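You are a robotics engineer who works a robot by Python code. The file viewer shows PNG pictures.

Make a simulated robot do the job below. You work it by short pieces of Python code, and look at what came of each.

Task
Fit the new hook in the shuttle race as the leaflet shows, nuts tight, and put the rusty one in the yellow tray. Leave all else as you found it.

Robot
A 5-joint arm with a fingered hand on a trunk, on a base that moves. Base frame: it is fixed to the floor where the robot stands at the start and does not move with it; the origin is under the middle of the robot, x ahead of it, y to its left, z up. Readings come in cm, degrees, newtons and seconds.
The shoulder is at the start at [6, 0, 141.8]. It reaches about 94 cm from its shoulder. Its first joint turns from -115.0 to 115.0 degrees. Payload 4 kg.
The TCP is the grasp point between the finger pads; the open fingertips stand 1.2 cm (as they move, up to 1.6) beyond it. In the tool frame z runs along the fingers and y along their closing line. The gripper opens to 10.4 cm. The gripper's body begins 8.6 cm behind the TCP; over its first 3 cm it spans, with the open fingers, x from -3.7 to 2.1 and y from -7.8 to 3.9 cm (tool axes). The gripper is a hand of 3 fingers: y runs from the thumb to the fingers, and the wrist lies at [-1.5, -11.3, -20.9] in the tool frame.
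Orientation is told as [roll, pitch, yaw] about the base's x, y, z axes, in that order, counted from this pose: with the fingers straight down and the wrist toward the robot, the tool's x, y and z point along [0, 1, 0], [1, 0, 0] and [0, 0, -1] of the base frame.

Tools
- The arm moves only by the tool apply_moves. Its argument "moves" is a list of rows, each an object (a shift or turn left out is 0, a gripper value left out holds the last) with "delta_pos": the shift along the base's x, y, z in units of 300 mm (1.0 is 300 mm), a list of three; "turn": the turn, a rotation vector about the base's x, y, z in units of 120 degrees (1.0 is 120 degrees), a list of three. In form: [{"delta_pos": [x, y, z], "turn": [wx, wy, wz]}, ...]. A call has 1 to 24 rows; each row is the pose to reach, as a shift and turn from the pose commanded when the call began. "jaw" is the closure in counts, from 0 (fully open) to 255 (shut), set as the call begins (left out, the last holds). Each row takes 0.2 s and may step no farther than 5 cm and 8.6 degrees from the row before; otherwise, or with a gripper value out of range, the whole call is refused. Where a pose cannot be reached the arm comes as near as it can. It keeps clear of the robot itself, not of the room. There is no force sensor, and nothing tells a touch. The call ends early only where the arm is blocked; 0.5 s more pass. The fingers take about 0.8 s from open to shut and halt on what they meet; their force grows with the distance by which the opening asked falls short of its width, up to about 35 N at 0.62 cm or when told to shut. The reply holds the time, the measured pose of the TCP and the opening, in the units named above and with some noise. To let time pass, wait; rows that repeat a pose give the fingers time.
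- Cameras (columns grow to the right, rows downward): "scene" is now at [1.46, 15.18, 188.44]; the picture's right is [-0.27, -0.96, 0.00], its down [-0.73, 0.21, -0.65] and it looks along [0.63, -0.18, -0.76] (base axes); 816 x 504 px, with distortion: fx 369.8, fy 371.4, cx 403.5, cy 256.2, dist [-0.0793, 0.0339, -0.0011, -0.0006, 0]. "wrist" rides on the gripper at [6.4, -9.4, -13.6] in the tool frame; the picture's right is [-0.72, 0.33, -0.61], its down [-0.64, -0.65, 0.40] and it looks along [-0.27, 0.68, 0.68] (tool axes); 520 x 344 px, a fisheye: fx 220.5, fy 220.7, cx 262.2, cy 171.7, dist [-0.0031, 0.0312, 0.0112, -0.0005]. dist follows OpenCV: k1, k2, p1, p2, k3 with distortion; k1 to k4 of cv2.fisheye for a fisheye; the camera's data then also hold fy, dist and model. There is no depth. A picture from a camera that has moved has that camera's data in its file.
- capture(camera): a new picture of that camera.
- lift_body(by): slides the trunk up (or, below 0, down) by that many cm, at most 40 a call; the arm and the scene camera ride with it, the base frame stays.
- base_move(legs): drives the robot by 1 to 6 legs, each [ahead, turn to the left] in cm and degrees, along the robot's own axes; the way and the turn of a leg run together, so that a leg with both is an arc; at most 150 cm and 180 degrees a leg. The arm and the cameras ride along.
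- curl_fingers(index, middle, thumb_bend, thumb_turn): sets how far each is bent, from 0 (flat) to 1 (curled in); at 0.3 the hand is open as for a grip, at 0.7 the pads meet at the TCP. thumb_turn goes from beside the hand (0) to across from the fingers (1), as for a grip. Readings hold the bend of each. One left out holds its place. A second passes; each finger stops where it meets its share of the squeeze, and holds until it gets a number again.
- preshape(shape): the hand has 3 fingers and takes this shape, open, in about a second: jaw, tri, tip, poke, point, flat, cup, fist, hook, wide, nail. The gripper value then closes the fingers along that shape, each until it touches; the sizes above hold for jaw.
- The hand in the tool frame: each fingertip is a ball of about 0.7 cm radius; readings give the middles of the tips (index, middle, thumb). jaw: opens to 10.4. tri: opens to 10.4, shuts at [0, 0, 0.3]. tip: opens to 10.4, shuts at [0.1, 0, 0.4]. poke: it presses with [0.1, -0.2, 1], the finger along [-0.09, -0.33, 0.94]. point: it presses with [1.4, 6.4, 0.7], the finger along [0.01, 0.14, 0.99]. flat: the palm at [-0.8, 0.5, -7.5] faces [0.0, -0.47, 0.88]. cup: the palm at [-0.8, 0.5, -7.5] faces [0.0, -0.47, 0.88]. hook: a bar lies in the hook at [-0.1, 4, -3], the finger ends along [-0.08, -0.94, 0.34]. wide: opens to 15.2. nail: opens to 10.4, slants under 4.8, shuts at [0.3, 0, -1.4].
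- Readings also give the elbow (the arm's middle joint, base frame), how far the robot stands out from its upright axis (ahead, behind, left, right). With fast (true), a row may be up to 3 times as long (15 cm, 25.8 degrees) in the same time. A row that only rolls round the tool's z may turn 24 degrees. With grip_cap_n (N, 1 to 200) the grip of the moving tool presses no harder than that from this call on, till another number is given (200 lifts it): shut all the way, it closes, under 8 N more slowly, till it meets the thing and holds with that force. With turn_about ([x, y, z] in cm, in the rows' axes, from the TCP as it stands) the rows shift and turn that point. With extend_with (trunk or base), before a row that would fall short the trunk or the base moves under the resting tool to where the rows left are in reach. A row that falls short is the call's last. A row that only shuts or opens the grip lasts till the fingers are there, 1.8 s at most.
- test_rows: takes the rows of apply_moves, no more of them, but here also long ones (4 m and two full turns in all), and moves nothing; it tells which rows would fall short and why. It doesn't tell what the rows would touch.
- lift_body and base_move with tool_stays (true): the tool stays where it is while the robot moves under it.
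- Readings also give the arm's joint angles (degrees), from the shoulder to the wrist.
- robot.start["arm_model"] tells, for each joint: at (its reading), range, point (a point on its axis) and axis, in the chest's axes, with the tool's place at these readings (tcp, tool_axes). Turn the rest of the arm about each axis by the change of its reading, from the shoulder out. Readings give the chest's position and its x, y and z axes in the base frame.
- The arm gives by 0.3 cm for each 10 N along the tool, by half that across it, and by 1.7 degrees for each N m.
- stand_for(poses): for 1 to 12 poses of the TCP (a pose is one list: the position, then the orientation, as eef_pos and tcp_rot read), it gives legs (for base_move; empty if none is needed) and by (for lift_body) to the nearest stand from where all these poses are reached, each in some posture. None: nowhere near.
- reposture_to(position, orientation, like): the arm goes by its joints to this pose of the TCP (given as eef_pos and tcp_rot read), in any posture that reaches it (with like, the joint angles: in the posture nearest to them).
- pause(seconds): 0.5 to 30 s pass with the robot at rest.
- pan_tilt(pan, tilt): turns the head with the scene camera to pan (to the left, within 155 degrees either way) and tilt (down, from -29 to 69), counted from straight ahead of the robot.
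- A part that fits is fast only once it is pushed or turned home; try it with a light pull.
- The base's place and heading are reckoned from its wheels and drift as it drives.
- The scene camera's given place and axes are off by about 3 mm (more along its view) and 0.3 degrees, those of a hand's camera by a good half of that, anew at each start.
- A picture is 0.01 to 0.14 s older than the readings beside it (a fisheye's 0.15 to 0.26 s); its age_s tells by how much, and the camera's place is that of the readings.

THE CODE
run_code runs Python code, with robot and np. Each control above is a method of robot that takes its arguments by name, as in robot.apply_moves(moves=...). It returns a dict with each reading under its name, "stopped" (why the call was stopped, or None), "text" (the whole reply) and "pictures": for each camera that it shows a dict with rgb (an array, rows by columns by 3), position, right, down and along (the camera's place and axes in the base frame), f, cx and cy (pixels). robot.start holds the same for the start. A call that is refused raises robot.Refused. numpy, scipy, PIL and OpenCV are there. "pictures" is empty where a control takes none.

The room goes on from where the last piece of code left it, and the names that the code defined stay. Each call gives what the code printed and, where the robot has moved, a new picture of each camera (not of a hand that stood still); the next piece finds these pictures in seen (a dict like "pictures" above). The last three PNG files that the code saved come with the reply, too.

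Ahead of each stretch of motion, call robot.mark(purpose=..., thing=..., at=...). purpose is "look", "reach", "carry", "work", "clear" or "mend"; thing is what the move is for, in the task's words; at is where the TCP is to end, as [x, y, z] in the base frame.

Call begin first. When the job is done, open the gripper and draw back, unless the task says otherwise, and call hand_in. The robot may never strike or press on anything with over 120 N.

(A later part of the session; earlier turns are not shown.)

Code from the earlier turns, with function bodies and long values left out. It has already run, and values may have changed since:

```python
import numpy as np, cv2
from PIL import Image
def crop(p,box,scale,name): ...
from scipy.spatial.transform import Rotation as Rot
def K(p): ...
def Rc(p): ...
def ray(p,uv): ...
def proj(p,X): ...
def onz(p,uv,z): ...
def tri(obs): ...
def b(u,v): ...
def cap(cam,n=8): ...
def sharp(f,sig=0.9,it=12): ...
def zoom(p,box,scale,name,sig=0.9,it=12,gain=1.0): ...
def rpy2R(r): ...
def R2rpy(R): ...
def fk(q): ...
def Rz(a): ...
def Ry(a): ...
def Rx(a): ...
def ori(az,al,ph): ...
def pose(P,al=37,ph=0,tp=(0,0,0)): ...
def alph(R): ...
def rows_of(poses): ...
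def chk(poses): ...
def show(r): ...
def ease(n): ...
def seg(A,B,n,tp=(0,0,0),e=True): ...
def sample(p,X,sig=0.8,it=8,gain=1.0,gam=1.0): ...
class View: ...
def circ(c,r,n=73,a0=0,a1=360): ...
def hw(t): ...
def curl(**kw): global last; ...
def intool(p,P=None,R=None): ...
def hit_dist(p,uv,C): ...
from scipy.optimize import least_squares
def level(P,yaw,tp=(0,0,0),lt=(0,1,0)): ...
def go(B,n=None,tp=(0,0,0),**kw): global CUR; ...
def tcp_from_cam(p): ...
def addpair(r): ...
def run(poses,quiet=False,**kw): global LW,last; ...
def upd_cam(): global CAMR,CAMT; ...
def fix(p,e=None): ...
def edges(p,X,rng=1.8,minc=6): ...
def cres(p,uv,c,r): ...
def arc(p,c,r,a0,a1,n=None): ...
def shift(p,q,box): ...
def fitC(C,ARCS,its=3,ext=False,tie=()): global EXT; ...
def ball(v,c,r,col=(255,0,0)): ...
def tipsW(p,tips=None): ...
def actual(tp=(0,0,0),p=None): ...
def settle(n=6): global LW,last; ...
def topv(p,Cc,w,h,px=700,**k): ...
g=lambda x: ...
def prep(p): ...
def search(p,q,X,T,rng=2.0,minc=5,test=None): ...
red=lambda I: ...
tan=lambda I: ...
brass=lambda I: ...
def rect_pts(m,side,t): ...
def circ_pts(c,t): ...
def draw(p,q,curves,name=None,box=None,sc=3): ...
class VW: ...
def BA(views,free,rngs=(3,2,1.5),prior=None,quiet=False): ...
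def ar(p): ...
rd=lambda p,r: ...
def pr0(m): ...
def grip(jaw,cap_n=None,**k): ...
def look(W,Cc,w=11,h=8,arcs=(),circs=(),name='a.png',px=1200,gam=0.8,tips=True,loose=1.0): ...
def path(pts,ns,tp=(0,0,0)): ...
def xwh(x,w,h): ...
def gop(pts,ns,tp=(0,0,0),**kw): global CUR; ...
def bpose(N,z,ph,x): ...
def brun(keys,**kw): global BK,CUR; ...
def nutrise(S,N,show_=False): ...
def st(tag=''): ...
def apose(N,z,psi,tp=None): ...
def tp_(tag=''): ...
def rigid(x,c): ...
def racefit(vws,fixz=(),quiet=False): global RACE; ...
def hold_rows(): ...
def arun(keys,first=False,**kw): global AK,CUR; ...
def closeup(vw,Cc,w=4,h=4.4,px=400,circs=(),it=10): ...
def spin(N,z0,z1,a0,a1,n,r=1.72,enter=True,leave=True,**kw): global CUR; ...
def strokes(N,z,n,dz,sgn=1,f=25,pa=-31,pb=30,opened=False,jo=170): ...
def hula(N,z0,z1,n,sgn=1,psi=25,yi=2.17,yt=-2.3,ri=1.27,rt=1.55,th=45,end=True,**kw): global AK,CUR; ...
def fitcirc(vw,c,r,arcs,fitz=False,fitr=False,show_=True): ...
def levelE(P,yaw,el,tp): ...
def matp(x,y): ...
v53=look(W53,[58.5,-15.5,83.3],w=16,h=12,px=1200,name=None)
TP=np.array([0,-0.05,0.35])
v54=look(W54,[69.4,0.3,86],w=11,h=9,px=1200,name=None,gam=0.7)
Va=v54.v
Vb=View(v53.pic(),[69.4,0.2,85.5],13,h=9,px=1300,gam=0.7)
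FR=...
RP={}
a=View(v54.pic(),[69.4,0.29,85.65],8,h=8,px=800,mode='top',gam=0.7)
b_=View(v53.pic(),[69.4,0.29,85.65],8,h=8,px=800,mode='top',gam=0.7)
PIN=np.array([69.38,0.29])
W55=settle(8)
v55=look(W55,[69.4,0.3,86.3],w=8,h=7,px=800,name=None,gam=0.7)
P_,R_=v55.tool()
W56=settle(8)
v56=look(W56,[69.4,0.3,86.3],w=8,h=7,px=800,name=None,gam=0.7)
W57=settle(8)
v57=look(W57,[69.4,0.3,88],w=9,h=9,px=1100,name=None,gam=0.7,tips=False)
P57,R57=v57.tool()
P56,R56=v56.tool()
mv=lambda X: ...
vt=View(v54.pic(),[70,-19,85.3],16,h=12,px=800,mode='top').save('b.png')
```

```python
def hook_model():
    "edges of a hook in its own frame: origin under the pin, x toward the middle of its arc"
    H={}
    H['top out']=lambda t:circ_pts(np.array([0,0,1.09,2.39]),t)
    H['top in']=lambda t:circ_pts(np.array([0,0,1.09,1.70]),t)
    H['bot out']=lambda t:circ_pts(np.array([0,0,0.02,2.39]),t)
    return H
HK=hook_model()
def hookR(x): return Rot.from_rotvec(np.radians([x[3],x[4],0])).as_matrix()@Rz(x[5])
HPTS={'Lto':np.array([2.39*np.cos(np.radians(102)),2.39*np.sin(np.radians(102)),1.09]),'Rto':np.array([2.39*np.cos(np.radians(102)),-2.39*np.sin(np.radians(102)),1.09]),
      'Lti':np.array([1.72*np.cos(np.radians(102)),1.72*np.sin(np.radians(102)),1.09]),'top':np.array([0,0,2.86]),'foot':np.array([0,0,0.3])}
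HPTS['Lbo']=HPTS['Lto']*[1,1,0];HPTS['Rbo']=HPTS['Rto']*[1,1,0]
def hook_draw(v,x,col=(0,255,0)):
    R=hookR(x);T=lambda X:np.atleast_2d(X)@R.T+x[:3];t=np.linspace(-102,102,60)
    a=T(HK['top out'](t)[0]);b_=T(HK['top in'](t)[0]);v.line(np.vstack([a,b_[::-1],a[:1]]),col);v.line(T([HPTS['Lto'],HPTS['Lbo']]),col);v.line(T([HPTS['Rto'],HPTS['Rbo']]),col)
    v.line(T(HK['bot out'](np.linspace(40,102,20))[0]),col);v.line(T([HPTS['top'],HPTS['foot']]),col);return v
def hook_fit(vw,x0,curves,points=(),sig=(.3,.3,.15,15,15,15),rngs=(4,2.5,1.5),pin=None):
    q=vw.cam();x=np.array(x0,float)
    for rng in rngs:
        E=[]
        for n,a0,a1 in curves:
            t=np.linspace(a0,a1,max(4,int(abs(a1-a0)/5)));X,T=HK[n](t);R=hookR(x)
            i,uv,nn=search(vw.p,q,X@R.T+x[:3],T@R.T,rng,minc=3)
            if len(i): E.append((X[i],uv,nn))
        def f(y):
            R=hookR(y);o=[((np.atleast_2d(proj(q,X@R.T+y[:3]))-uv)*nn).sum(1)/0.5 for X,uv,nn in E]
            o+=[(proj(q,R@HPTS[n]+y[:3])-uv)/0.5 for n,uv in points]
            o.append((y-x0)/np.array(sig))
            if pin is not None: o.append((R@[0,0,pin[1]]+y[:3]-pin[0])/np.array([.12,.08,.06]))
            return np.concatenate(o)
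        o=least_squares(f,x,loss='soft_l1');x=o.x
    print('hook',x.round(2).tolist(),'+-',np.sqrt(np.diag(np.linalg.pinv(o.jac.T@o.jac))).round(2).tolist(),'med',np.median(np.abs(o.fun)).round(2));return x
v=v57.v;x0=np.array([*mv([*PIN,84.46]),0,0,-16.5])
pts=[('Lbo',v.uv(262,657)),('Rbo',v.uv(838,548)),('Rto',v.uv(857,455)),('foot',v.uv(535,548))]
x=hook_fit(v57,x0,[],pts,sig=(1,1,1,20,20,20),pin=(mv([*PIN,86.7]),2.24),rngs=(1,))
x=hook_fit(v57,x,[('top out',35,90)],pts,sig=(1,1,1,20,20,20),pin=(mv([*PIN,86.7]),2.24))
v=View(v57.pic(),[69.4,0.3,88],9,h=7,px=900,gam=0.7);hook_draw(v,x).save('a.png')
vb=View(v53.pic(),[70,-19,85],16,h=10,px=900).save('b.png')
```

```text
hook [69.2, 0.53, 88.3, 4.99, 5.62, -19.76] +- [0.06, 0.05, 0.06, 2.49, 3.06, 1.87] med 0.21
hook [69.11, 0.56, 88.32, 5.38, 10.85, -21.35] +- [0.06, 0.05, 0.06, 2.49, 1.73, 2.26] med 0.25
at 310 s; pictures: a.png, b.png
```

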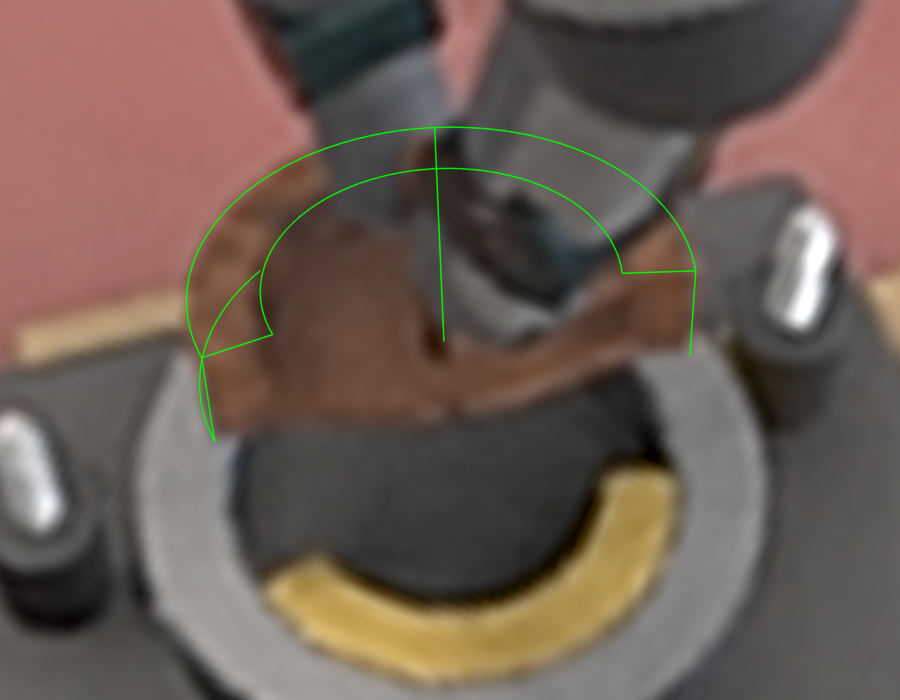

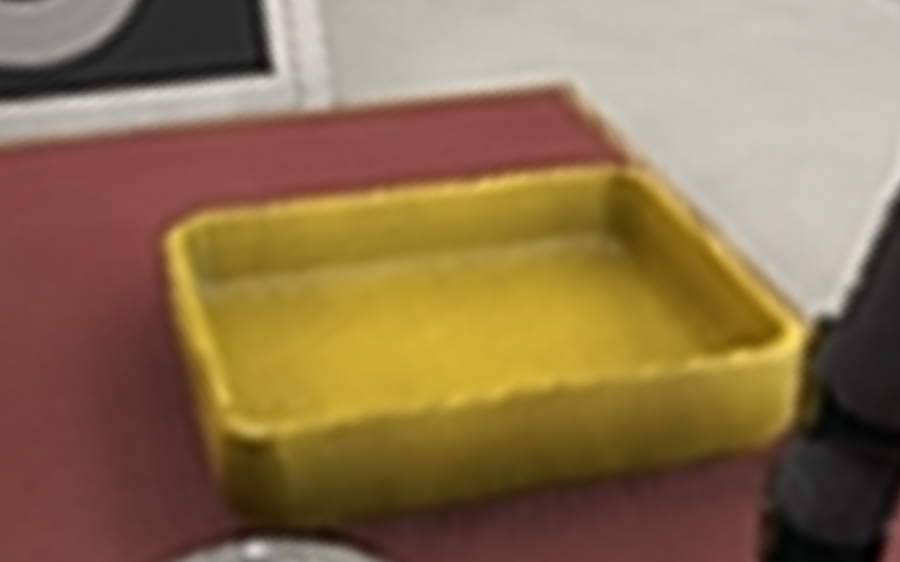

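```python
TC=[tri([vt.ob(*a),vb.ob(*b_)])[0] for a,b_ in [((228,72),(182,228)),((650,200),(632,172)),((548,545),(798,337)),((115,418),(245,432))]];print(np.array(TC))
TRAY=np.mean(TC,0);print(TRAY)
DP=TRAY[:2]+Rz(-35)[:2,:2]@[-0.6,0]
robot.mark(purpose='carry',thing='rusty hook',at=[*DP,85.4])
P,o=apose(DP,86.6,0)
r=gop([[*(P+[0,2,3.7]),*o],[*P,*o]],[5,5],tp=TP,jaw=255,grip_cap_n=30);AK=np.r_[DP,86.6,0]
W58=settle(8);tp_()
v58=look(W58,[*DP,85.3],w=11,h=9,px=1100,name=None,gam=0.7,tips=False)
P58,R58=v58.tool();Rm=R58@R57.T
x58=np.r_[P58+Rm@(x[:3]-P57),(Rm@np.r_[x[3:5],0])[:2],x[5]+np.degrees(np.arctan2(Rm[1,0],Rm[0,0]))];print(x58)
hook_draw(v58.v,x58).save('a.png')
```

```text
[[ 74.86 -16.01  84.88]
 [ 72.46 -25.16  84.66]
 [ 65.26 -22.81  84.87]
 [ 67.89 -13.92  84.8 ]]
[ 70.12 -19.47  84.8 ]
t 312.2 stopped None pos [69.67, -19.24, 86.77] rot [-1.2, 0.2, -19.6] open 0.06 tips [[0.52, -1.47, -0.47], [-0.79, -0.19, -5.82], [-0.52, 0.77, -0.53]] bend [0.77, 1.0, 0.78, 1.0] q [21.2, 49.5, 0.0, 107.3, 0.0, -13.6, -1.9]
  cmd [ 69.71 -19.1   86.92] [ -1.06   0.   -19.59] err [-0.04 -0.14 -0.15] [-0.06  0.23 -0.01]
  by camera [ 69.65 -19.21  86.82] err [-0.06 -0.11 -0.1 ] [0.   0.17 0.01]
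 open 0.16 [[0.52, -1.47, -0.47], [-0.49, 0.92, -0.45]] pos err [-0.05 -0.13 -0.13] rot err [-0.1   0.14 -0.01]
tool [ 69.72 -19.15  86.85] [ -1.15   0.12 -19.63] d [ 0.08  0.07  0.03  0.02  0.01 -0.04] off cmd [ 0.01 -0.05 -0.07] rms 0.1
[ 69.44 -18.8   84.3    8.75   8.37 -41.24]
at 313 s; pictures: scene, wrist, a.png
```

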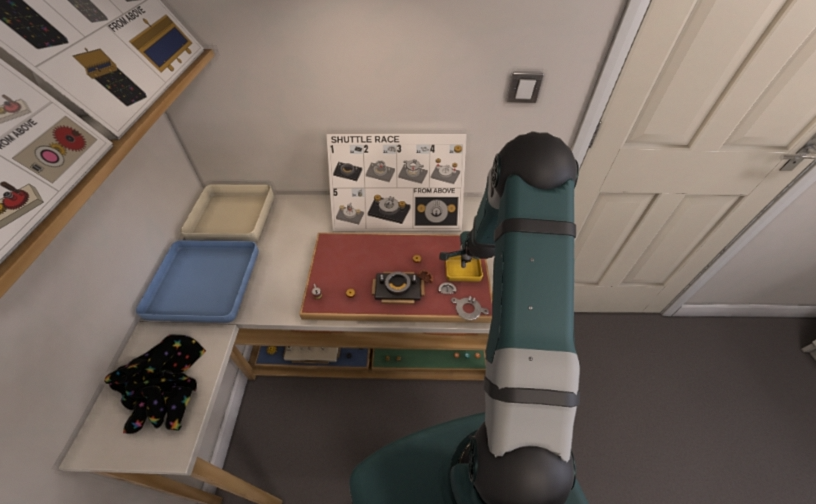

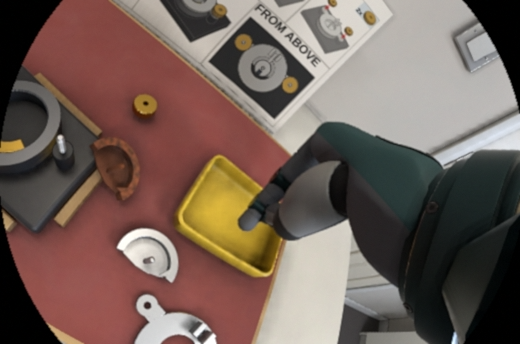

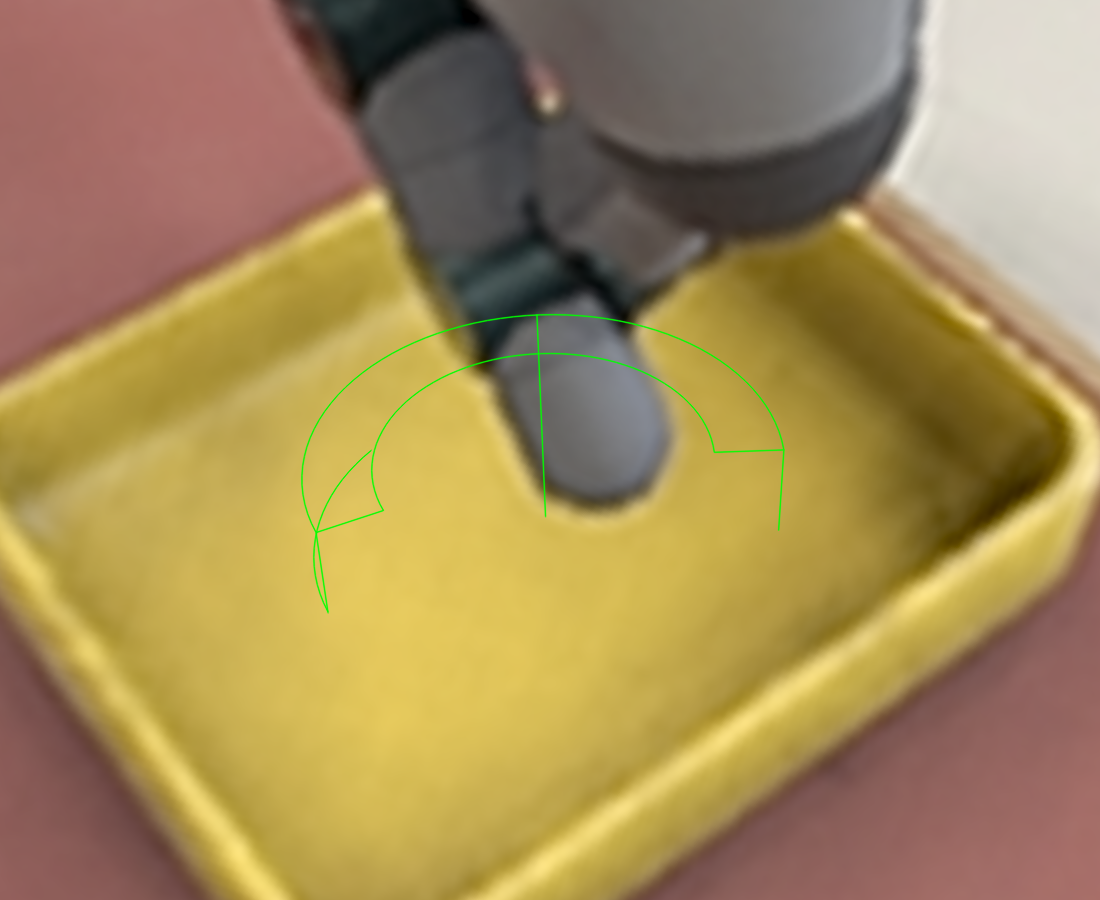

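```python
Vx=View(v58.pic(),[70,-8.5,83.5],13,h=10,px=1200,gam=0.7).save('a.png')
S58=cap('scene',10);View(S58,[68,-8,83.5],24,h=16,px=1100,gam=0.8).save('b.png')
View(v58.pic(),[69,-8,83.5],26,h=22,px=1100,mode='top',gam=0.8).save('c.png')
```

```text
at 313 s; pictures: a.png, b.png, c.png
```

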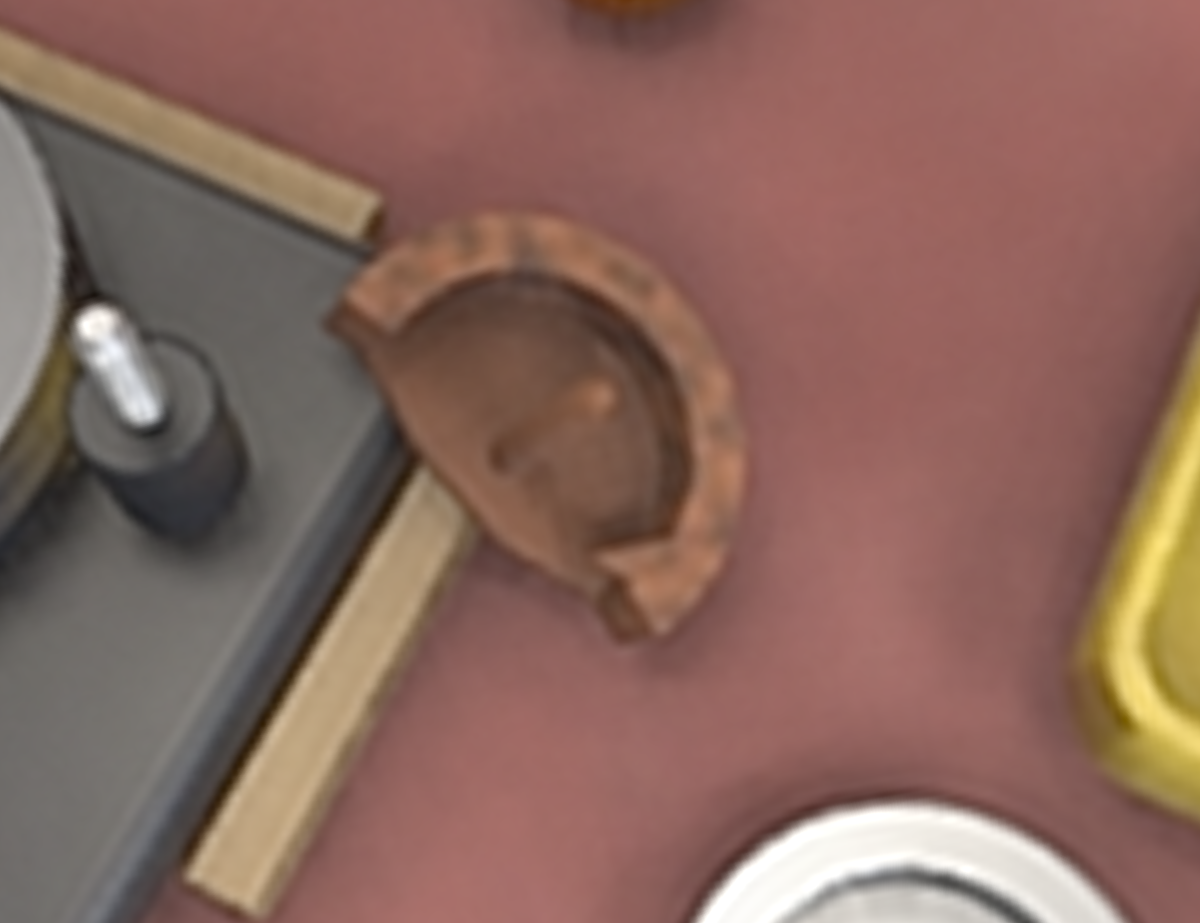

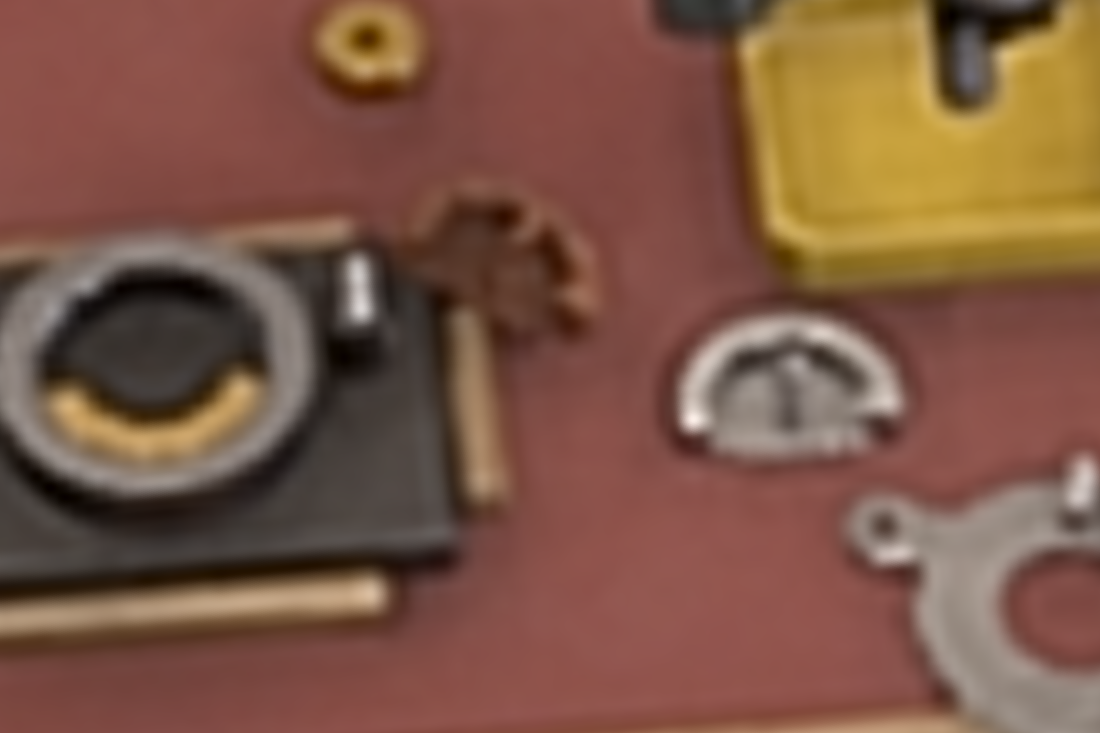

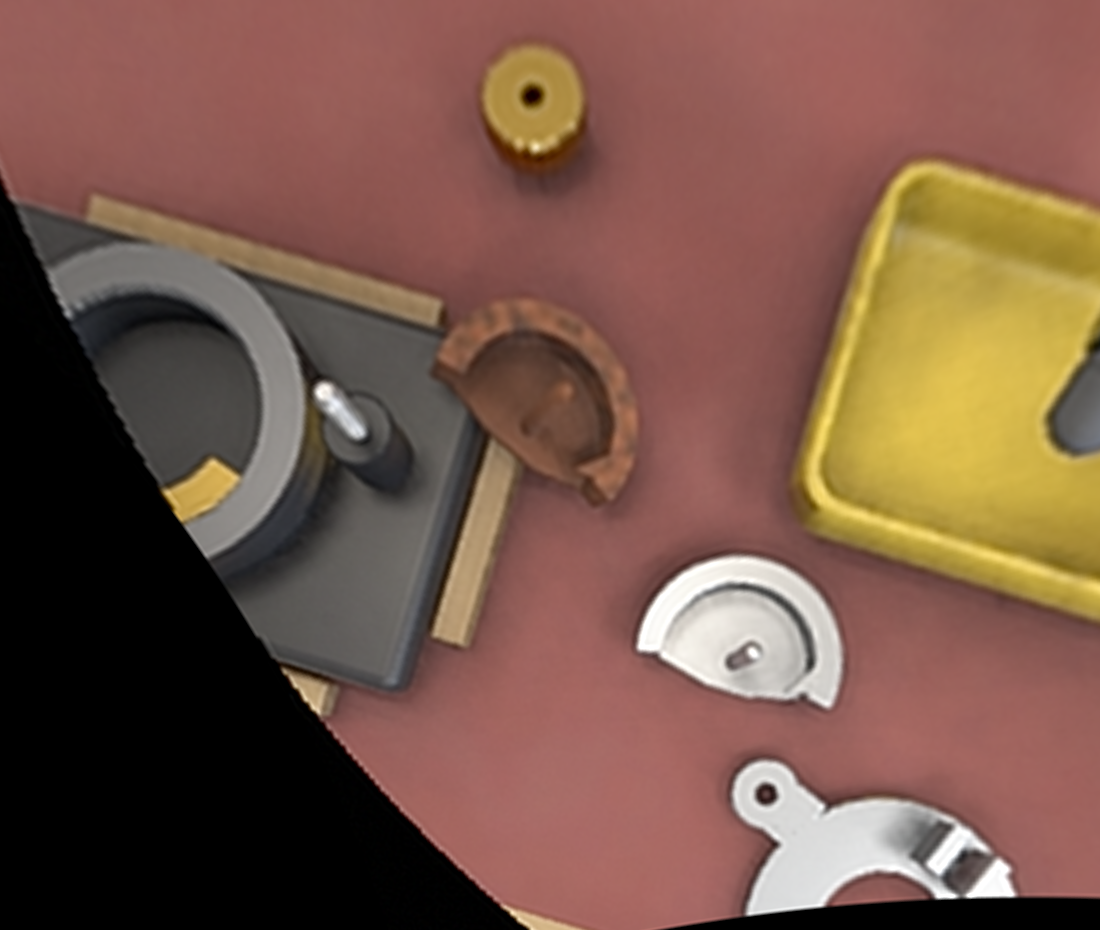

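```python
import inspect
print(HPTS)
for k in HK: print(k, HK[k](np.array([0.,90.]))[0])
from PIL import Image
Image.fromarray(W58['rgb']).resize((1040,688),Image.LANCZOS).save('w.png')
Vx.save('vx.png')
Vs=View(S58,[70,-8.5,83.5],30,h=22,px=1000,gam=0.8);Vs.save('s.png')
```

```text
{'Lto': array([-0.5 ,  2.34,  1.09]), 'Rto': array([-0.5 , -2.34,  1.09]), 'Lti': array([-0.36,  1.68,  1.09]), 'top': array([0.  , 0.  , 2.86]), 'foot': array([0. , 0. , 0.3]), 'Lbo': array([-0.5 ,  2.34,  0.  ]), 'Rbo': array([-0.5 , -2.34,  0.  ])}
top out [[2.39 0.   1.09]
 [0.   2.39 1.09]]
top in [[1.7  0.   1.09]
 [0.   1.7  1.09]]
bot out [[2.39 0.   0.02]
 [0.   2.39 0.02]]
at 313 s; pictures: w.png, vx.png, s.png
```

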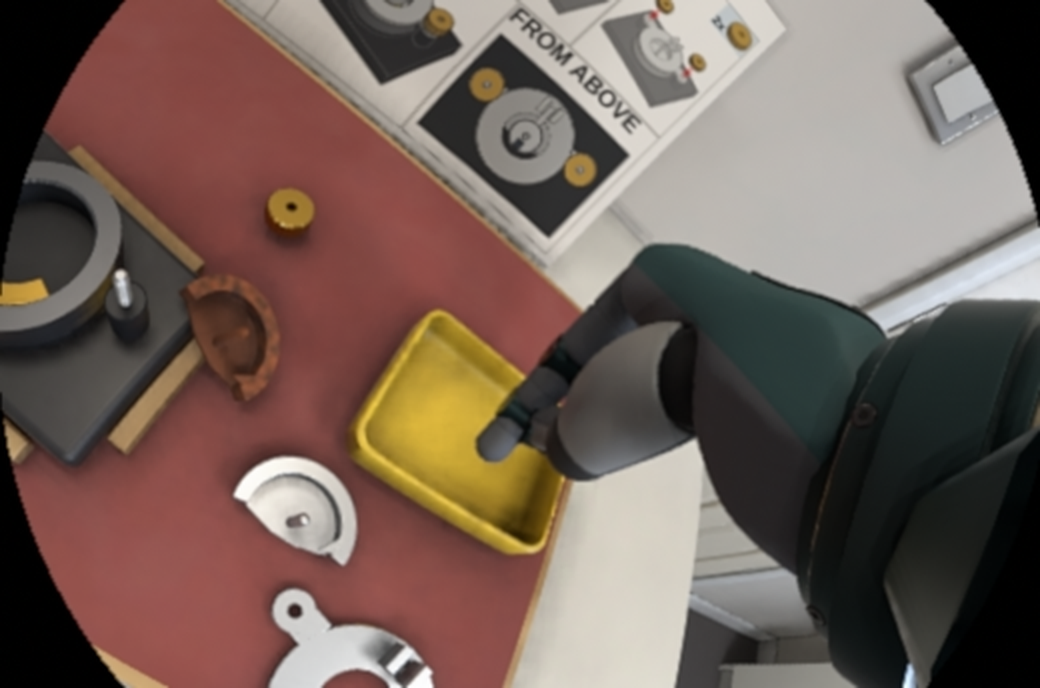

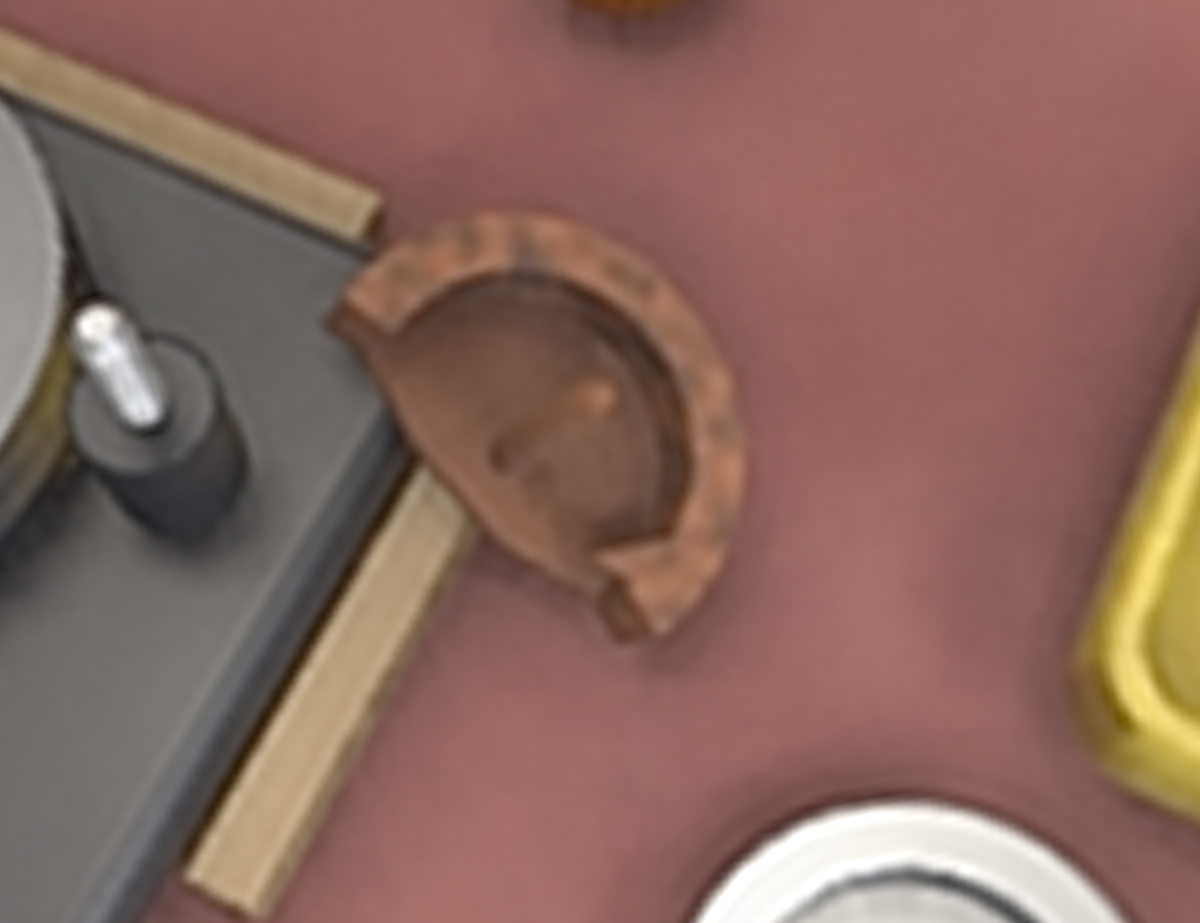

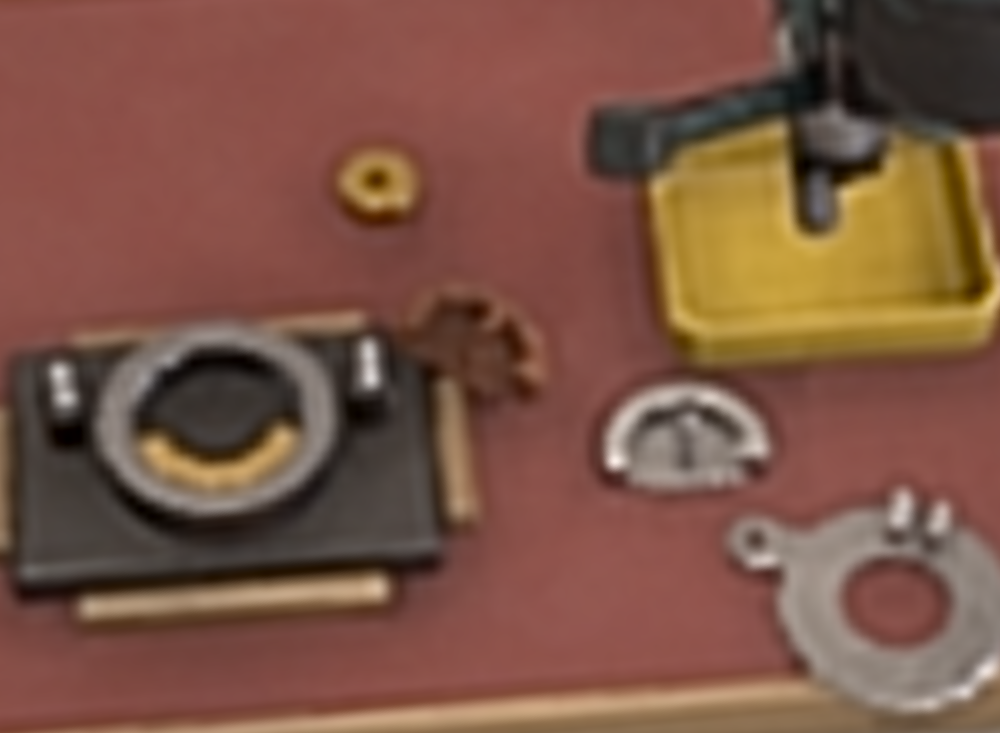

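```python
import types
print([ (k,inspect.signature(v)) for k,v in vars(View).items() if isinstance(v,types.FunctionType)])
pts=[('top',(600,398)),('foot',(505,455)),('Lto',(345,297)),('Lbo',(325,322)),('Rto',(660,637)),('Rbo',(622,642)),('Lti',(392,332))]
U=[(n,np.array(Vx.uv(*p))) for n,p in pts]
print(U)
xd=hook_fit(v58,[70,-7.8,83.4,15,10,-50],[],U,sig=(1,1,.3,30,30,30),rngs=(1,))
xd=hook_fit(v58,xd,[('top out',-95,95),('top in',-60,95)],U,sig=(1,1,.3,30,30,30),rngs=(2,1.5))
R=hookR(xd);print('pin top',R@HPTS['top']+xd[:3],'axis',R[:,2],'lowest',(HK['bot out'](np.linspace(-102,102,50))[0]@R.T+xd[:3])[:,2].min(), 'Lbo',R@HPTS['Lbo']+xd[:3])
v=View(v58.pic(),[70,-8.5,83.5],13,h=10,px=1200,gam=0.7);hook_draw(v,xd);v.save('a.png')
v=View(S58,[70,-8.5,83.5],16,h=12,px=1000,gam=0.7);hook_draw(v,xd);v.save('b.png')
```

```text
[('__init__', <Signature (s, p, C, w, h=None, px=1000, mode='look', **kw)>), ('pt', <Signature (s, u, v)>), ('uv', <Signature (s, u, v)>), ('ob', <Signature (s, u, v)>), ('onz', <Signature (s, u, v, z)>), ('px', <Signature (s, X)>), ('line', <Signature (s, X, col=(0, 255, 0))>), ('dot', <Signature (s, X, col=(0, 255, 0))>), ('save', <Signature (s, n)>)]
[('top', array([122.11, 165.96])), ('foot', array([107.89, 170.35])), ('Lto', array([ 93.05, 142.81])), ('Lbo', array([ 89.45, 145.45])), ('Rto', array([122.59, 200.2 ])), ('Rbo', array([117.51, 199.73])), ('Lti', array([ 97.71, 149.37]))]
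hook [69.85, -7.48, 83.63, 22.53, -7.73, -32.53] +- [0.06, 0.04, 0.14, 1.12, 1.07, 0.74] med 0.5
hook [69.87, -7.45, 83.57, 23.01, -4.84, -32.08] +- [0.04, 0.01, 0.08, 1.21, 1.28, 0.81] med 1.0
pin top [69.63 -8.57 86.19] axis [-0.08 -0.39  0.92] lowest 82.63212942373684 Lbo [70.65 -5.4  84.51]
at 313 s; pictures: a.png, b.png
```

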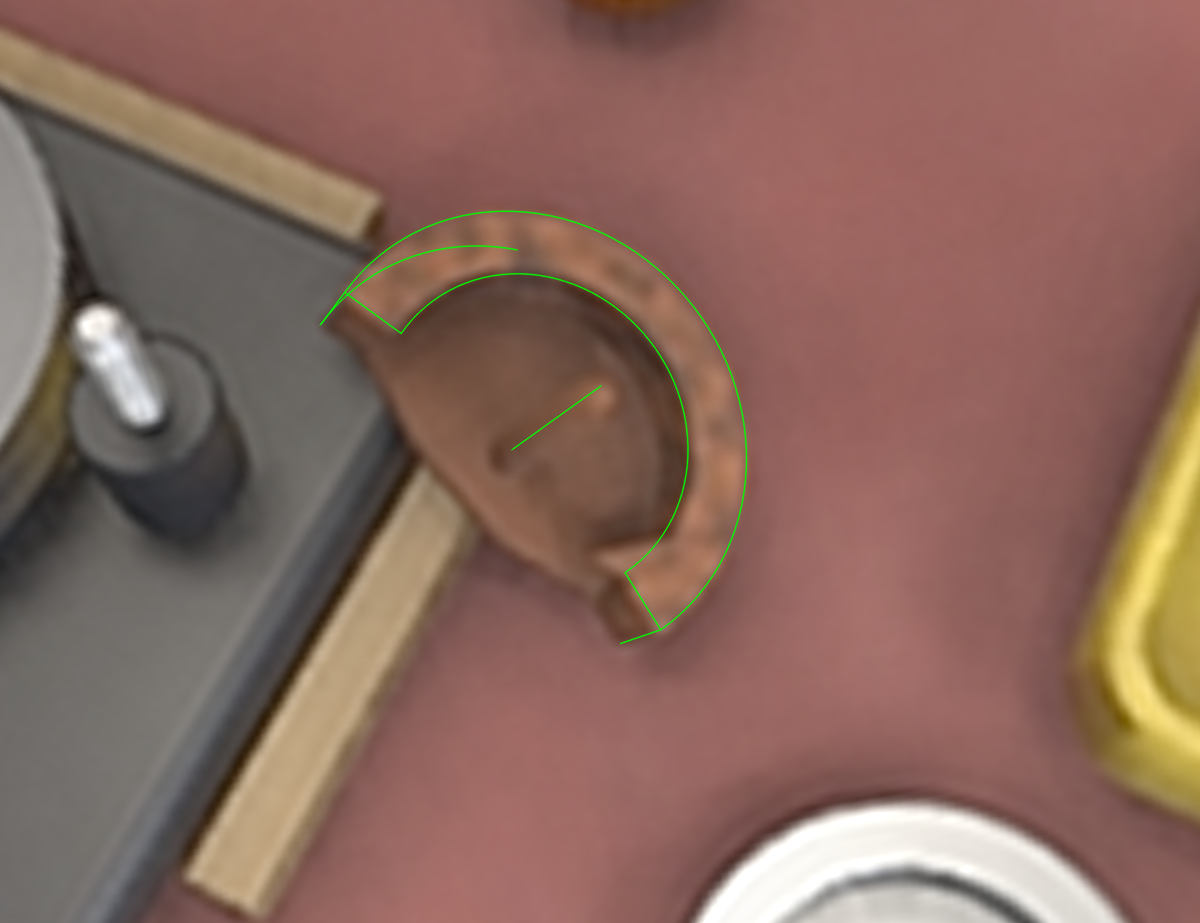

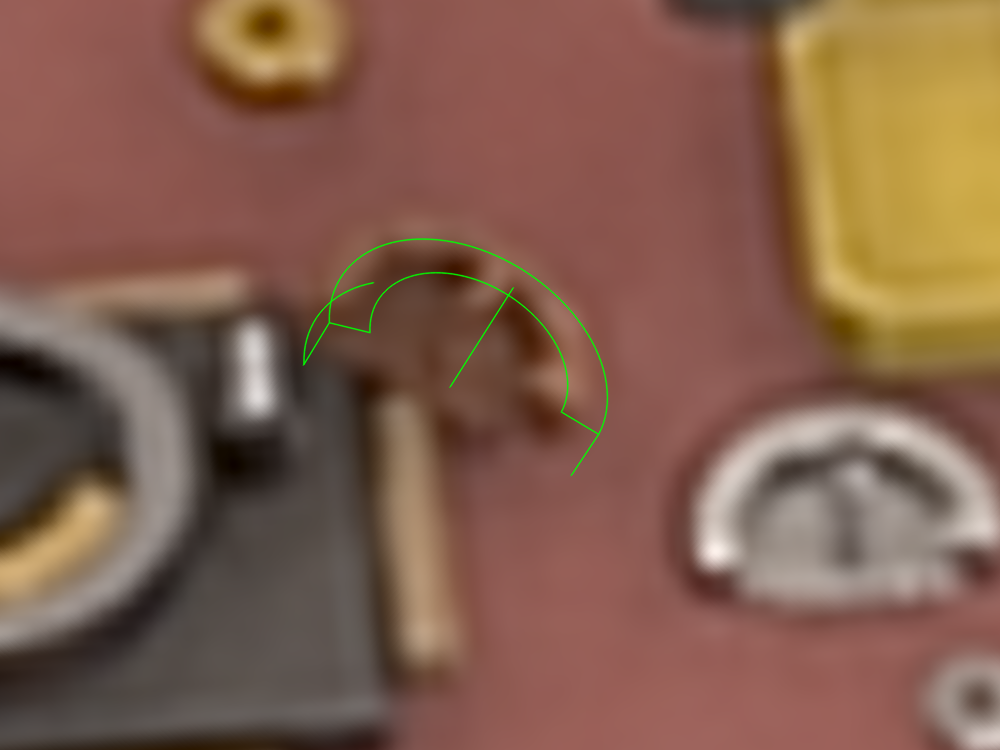

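```python
R=hookR(xd);PG=R@[0,0,2.28]+xd[:3];print(PG)
robot.mark(purpose="mend",thing="rusty hook",at=[PG[0],PG[1],PG[2]+0.35])
arun([((69.65,-14.0),88.4,0,3),(PG[:2],88.2,0,3),(PG[:2],87.5,0,2)],jaw=200,grip_cap_n=6)
W59=settle();tp_()
v59=look(W59,[70,-8.0,84.5],w=11,h=8.5,name=None)
x59=hook_fit(v59,xd,[('top out',20,98),('top in',20,95),('top out',-98,-60)],[],sig=(.15,.15,.1,3,3,3),rngs=(2.5,1.5))
hook_draw(v59.v,x59);v59.v.save('a.png');R=hookR(x59);print(R@HPTS['top']+x59[:3])
```

```text
[69.68 -8.34 85.66]
t 314.6 stopped None pos [69.8, -8.13, 87.8] rot [-1.3, -0.1, -8.7] open 1.98 tips [[0.02, 1.81, 0.44], [-0.95, -0.4, -4.68], [0.02, -2.01, 0.28]] bend [0.61, 0.93, 0.62, 1.0] q [10.3, 46.0, 0.0, 113.6, 0.0, -16.7, -1.9]
  cmd [69.76 -8.3  87.82] [-1.11  0.   -8.78] err [ 0.04  0.17 -0.02] [-0.2  -0.07  0.08]
  by camera [69.72 -8.26 88.  ] err [-0.03  0.04  0.18] [-0.1  -0.17  0.09]
 open 1.98 [[0.02, 1.81, 0.44], [0.02, -2.01, 0.28]] pos err [ 0.03  0.17 -0.02] rot err [-0.2  -0.07  0.08]
tool [69.76 -8.24 87.89] [-1.19 -0.12 -8.69] d [ 0.01 -0.05 -0.01  0.05  0.01  0.01] off cmd [0.   0.06 0.07] rms 0.16
hook [69.97, -7.41, 83.57, 27.32, -4.87, -32.16] +- [0.06, 0.05, 0.09, 1.04, 1.54, 3.0] med 0.46
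[69.74 -8.72 86.1 ]
at 315 s; pictures: scene, wrist, a.png
```

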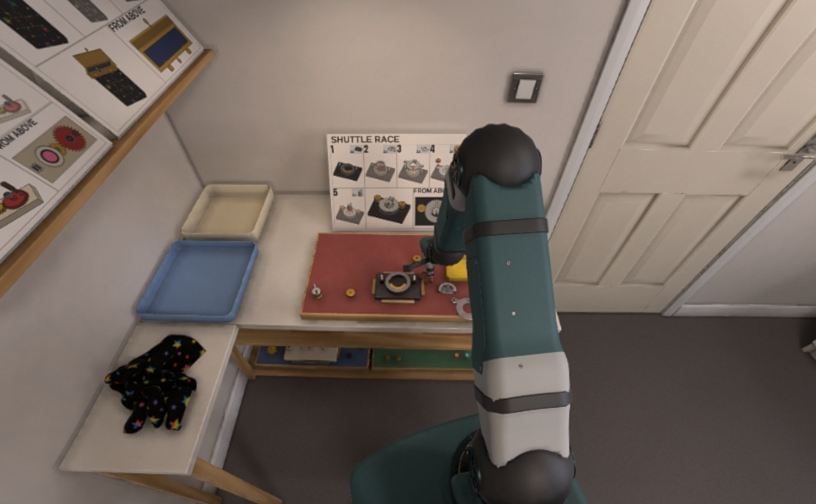

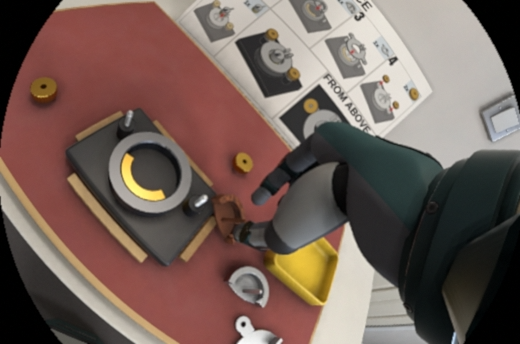

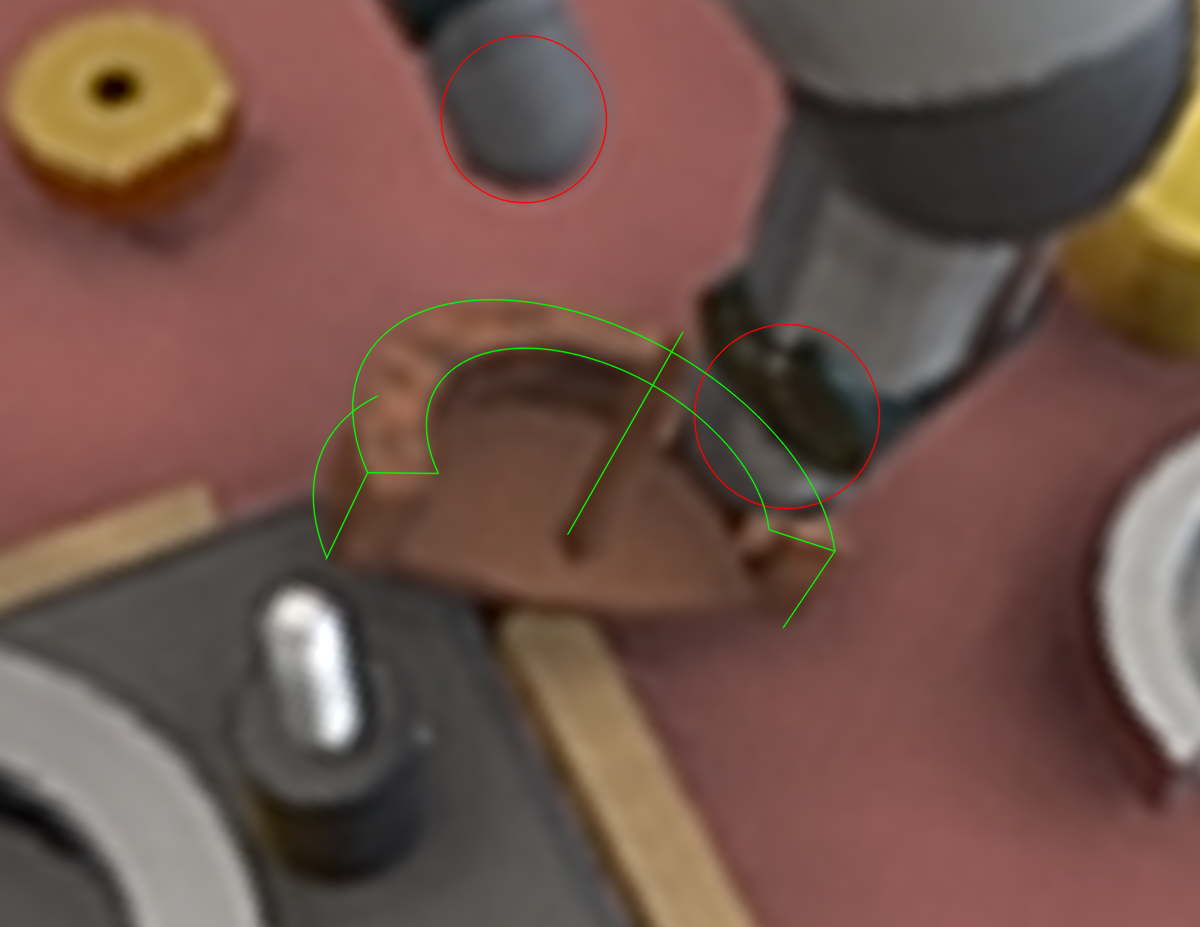

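```python
Vy=View(v59.pic(),[70,-8.0,84.5],7,h=5.5,px=1200,gam=0.65);Vy.save('a.png')
Vz=View(v58.pic(),[70,-8.0,84.0],7,h=6.5,px=1100,gam=0.65);Vz.save('b.png')
```

```text
at 315 s; pictures: a.png, b.png
```

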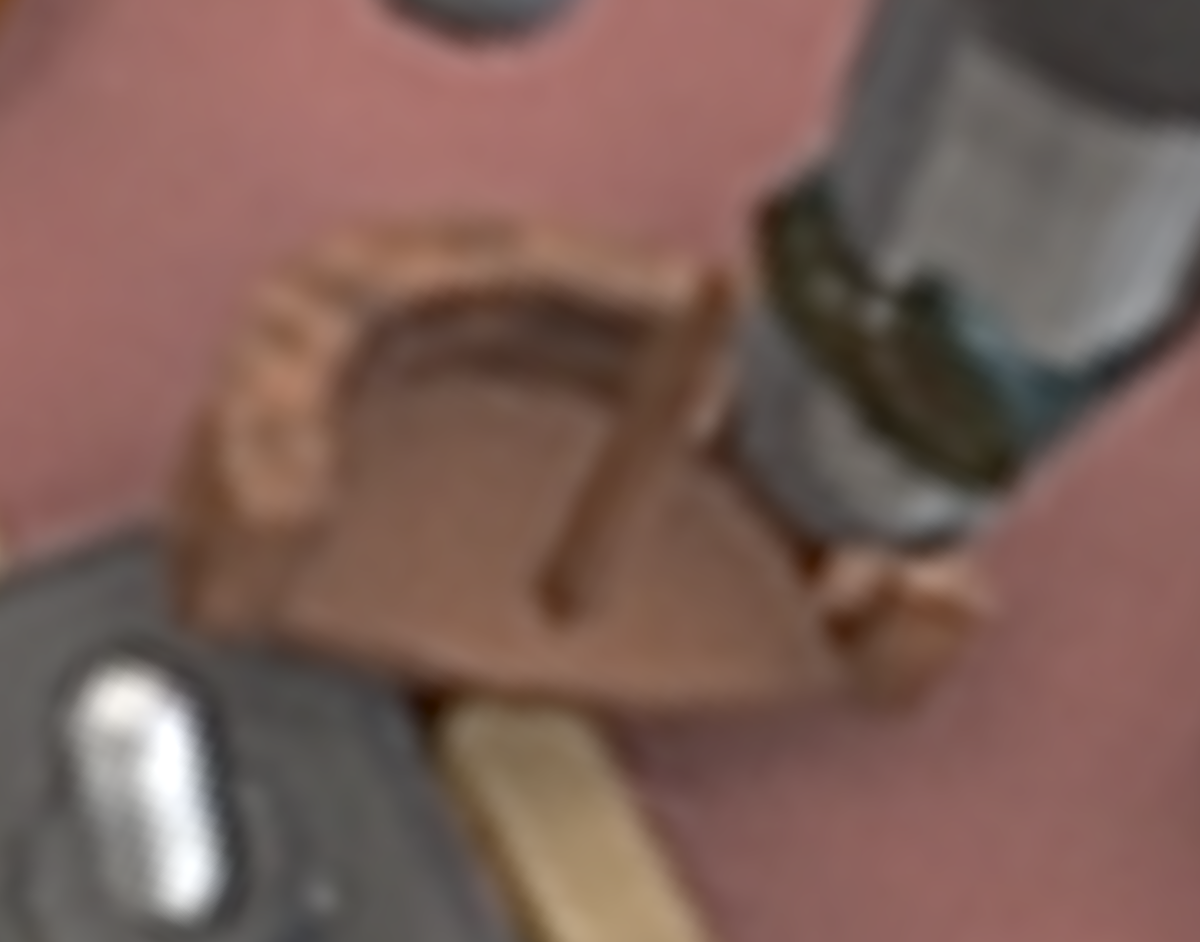

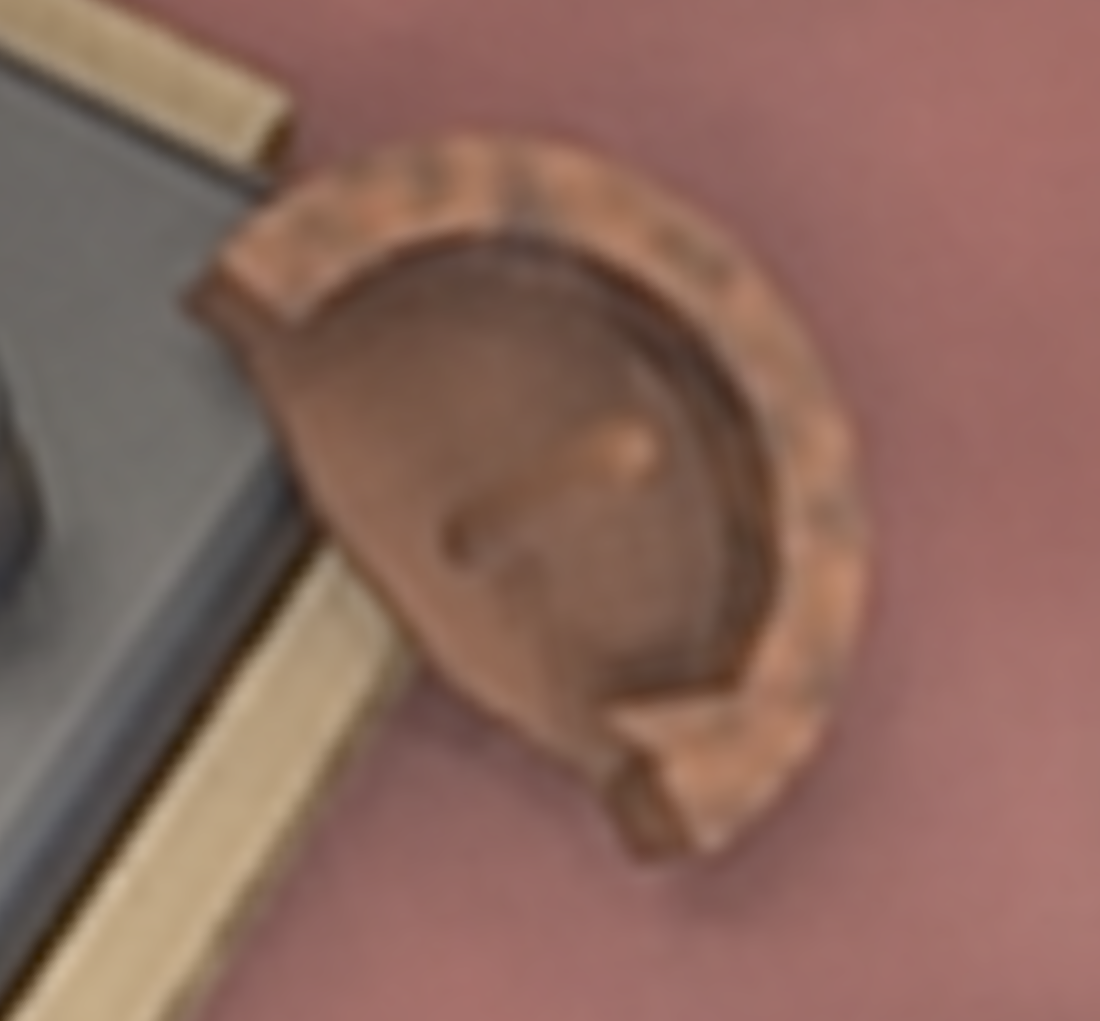

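```python
A=dict(top=(712,272),foot=(560,595),Lto=(240,520),Lbo=(190,625),Rto=(990,600),Rbo=(915,700))
B=dict(top=(630,450),foot=(470,535),Lto=(215,255),Lbo=(183,300),Rto=(712,858),Rbo=(650,865))
for k in A: print(k,*tri([(v59.pic(),Vy.uv(*A[k])),(v58.pic(),Vz.uv(*B[k]))]))
def f(y):
    R=hookR(y);o=[]
    for k in A:
        X=R@HPTS[k]+y[:3];o+=[proj(v59.cam(),X)-Vy.uv(*A[k]),proj(v58.cam(),X)-Vz.uv(*B[k])]
    return np.concatenate([np.ravel(a) for a in o])
o=least_squares(f,xd);xd2=o.x;print(xd2,o.fun.round(1));R=hookR(xd2);print(R@HPTS['top']+xd2[:3],R[:,2],R@[0,0,2.28]+xd2[:3])
v=View(v59.pic(),[70,-8.0,84.5],7,h=5.5,px=1200,gam=0.65);hook_draw(v,xd2);v.save('a.png')
```

```text
top [69.61 -8.56 86.18] [array([-0.4,  0.9]), array([ 0.3, -1.3])]
foot [69.8  -7.52 83.86] [array([-0.1,  0.2]), array([ 0.1, -0.3])]
Lto [70.48 -5.83 85.59] [array([ 0., -0.]), array([-0.,  0.])]
Lbo [70.6  -5.49 84.72] [array([-0.1,  0.2]), array([ 0.1, -0.2])]
Rto [68.11 -9.47 83.75] [array([-0.1,  0.4]), array([ 0.1, -0.6])]
Rbo [68.25 -9.07 82.85] [array([-0.1,  0.4]), array([ 0.1, -0.6])]
[ 69.85  -7.49  83.63  21.89  -6.55 -32.43] [-0.   1.5  0.  -0.8  0.9  0.3  1.1 -0.3  0.1 -0.1  0.3 -0.  -1.3  0.1 -0.3  0.1  0.   0.3 -0.1 -0.8 -0.7  0.6 -0.4 -0.2]
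[69.53 -8.56 86.26] [-0.11 -0.37  0.92] [69.6  -8.34 85.73]
at 315 s; pictures: a.png
```

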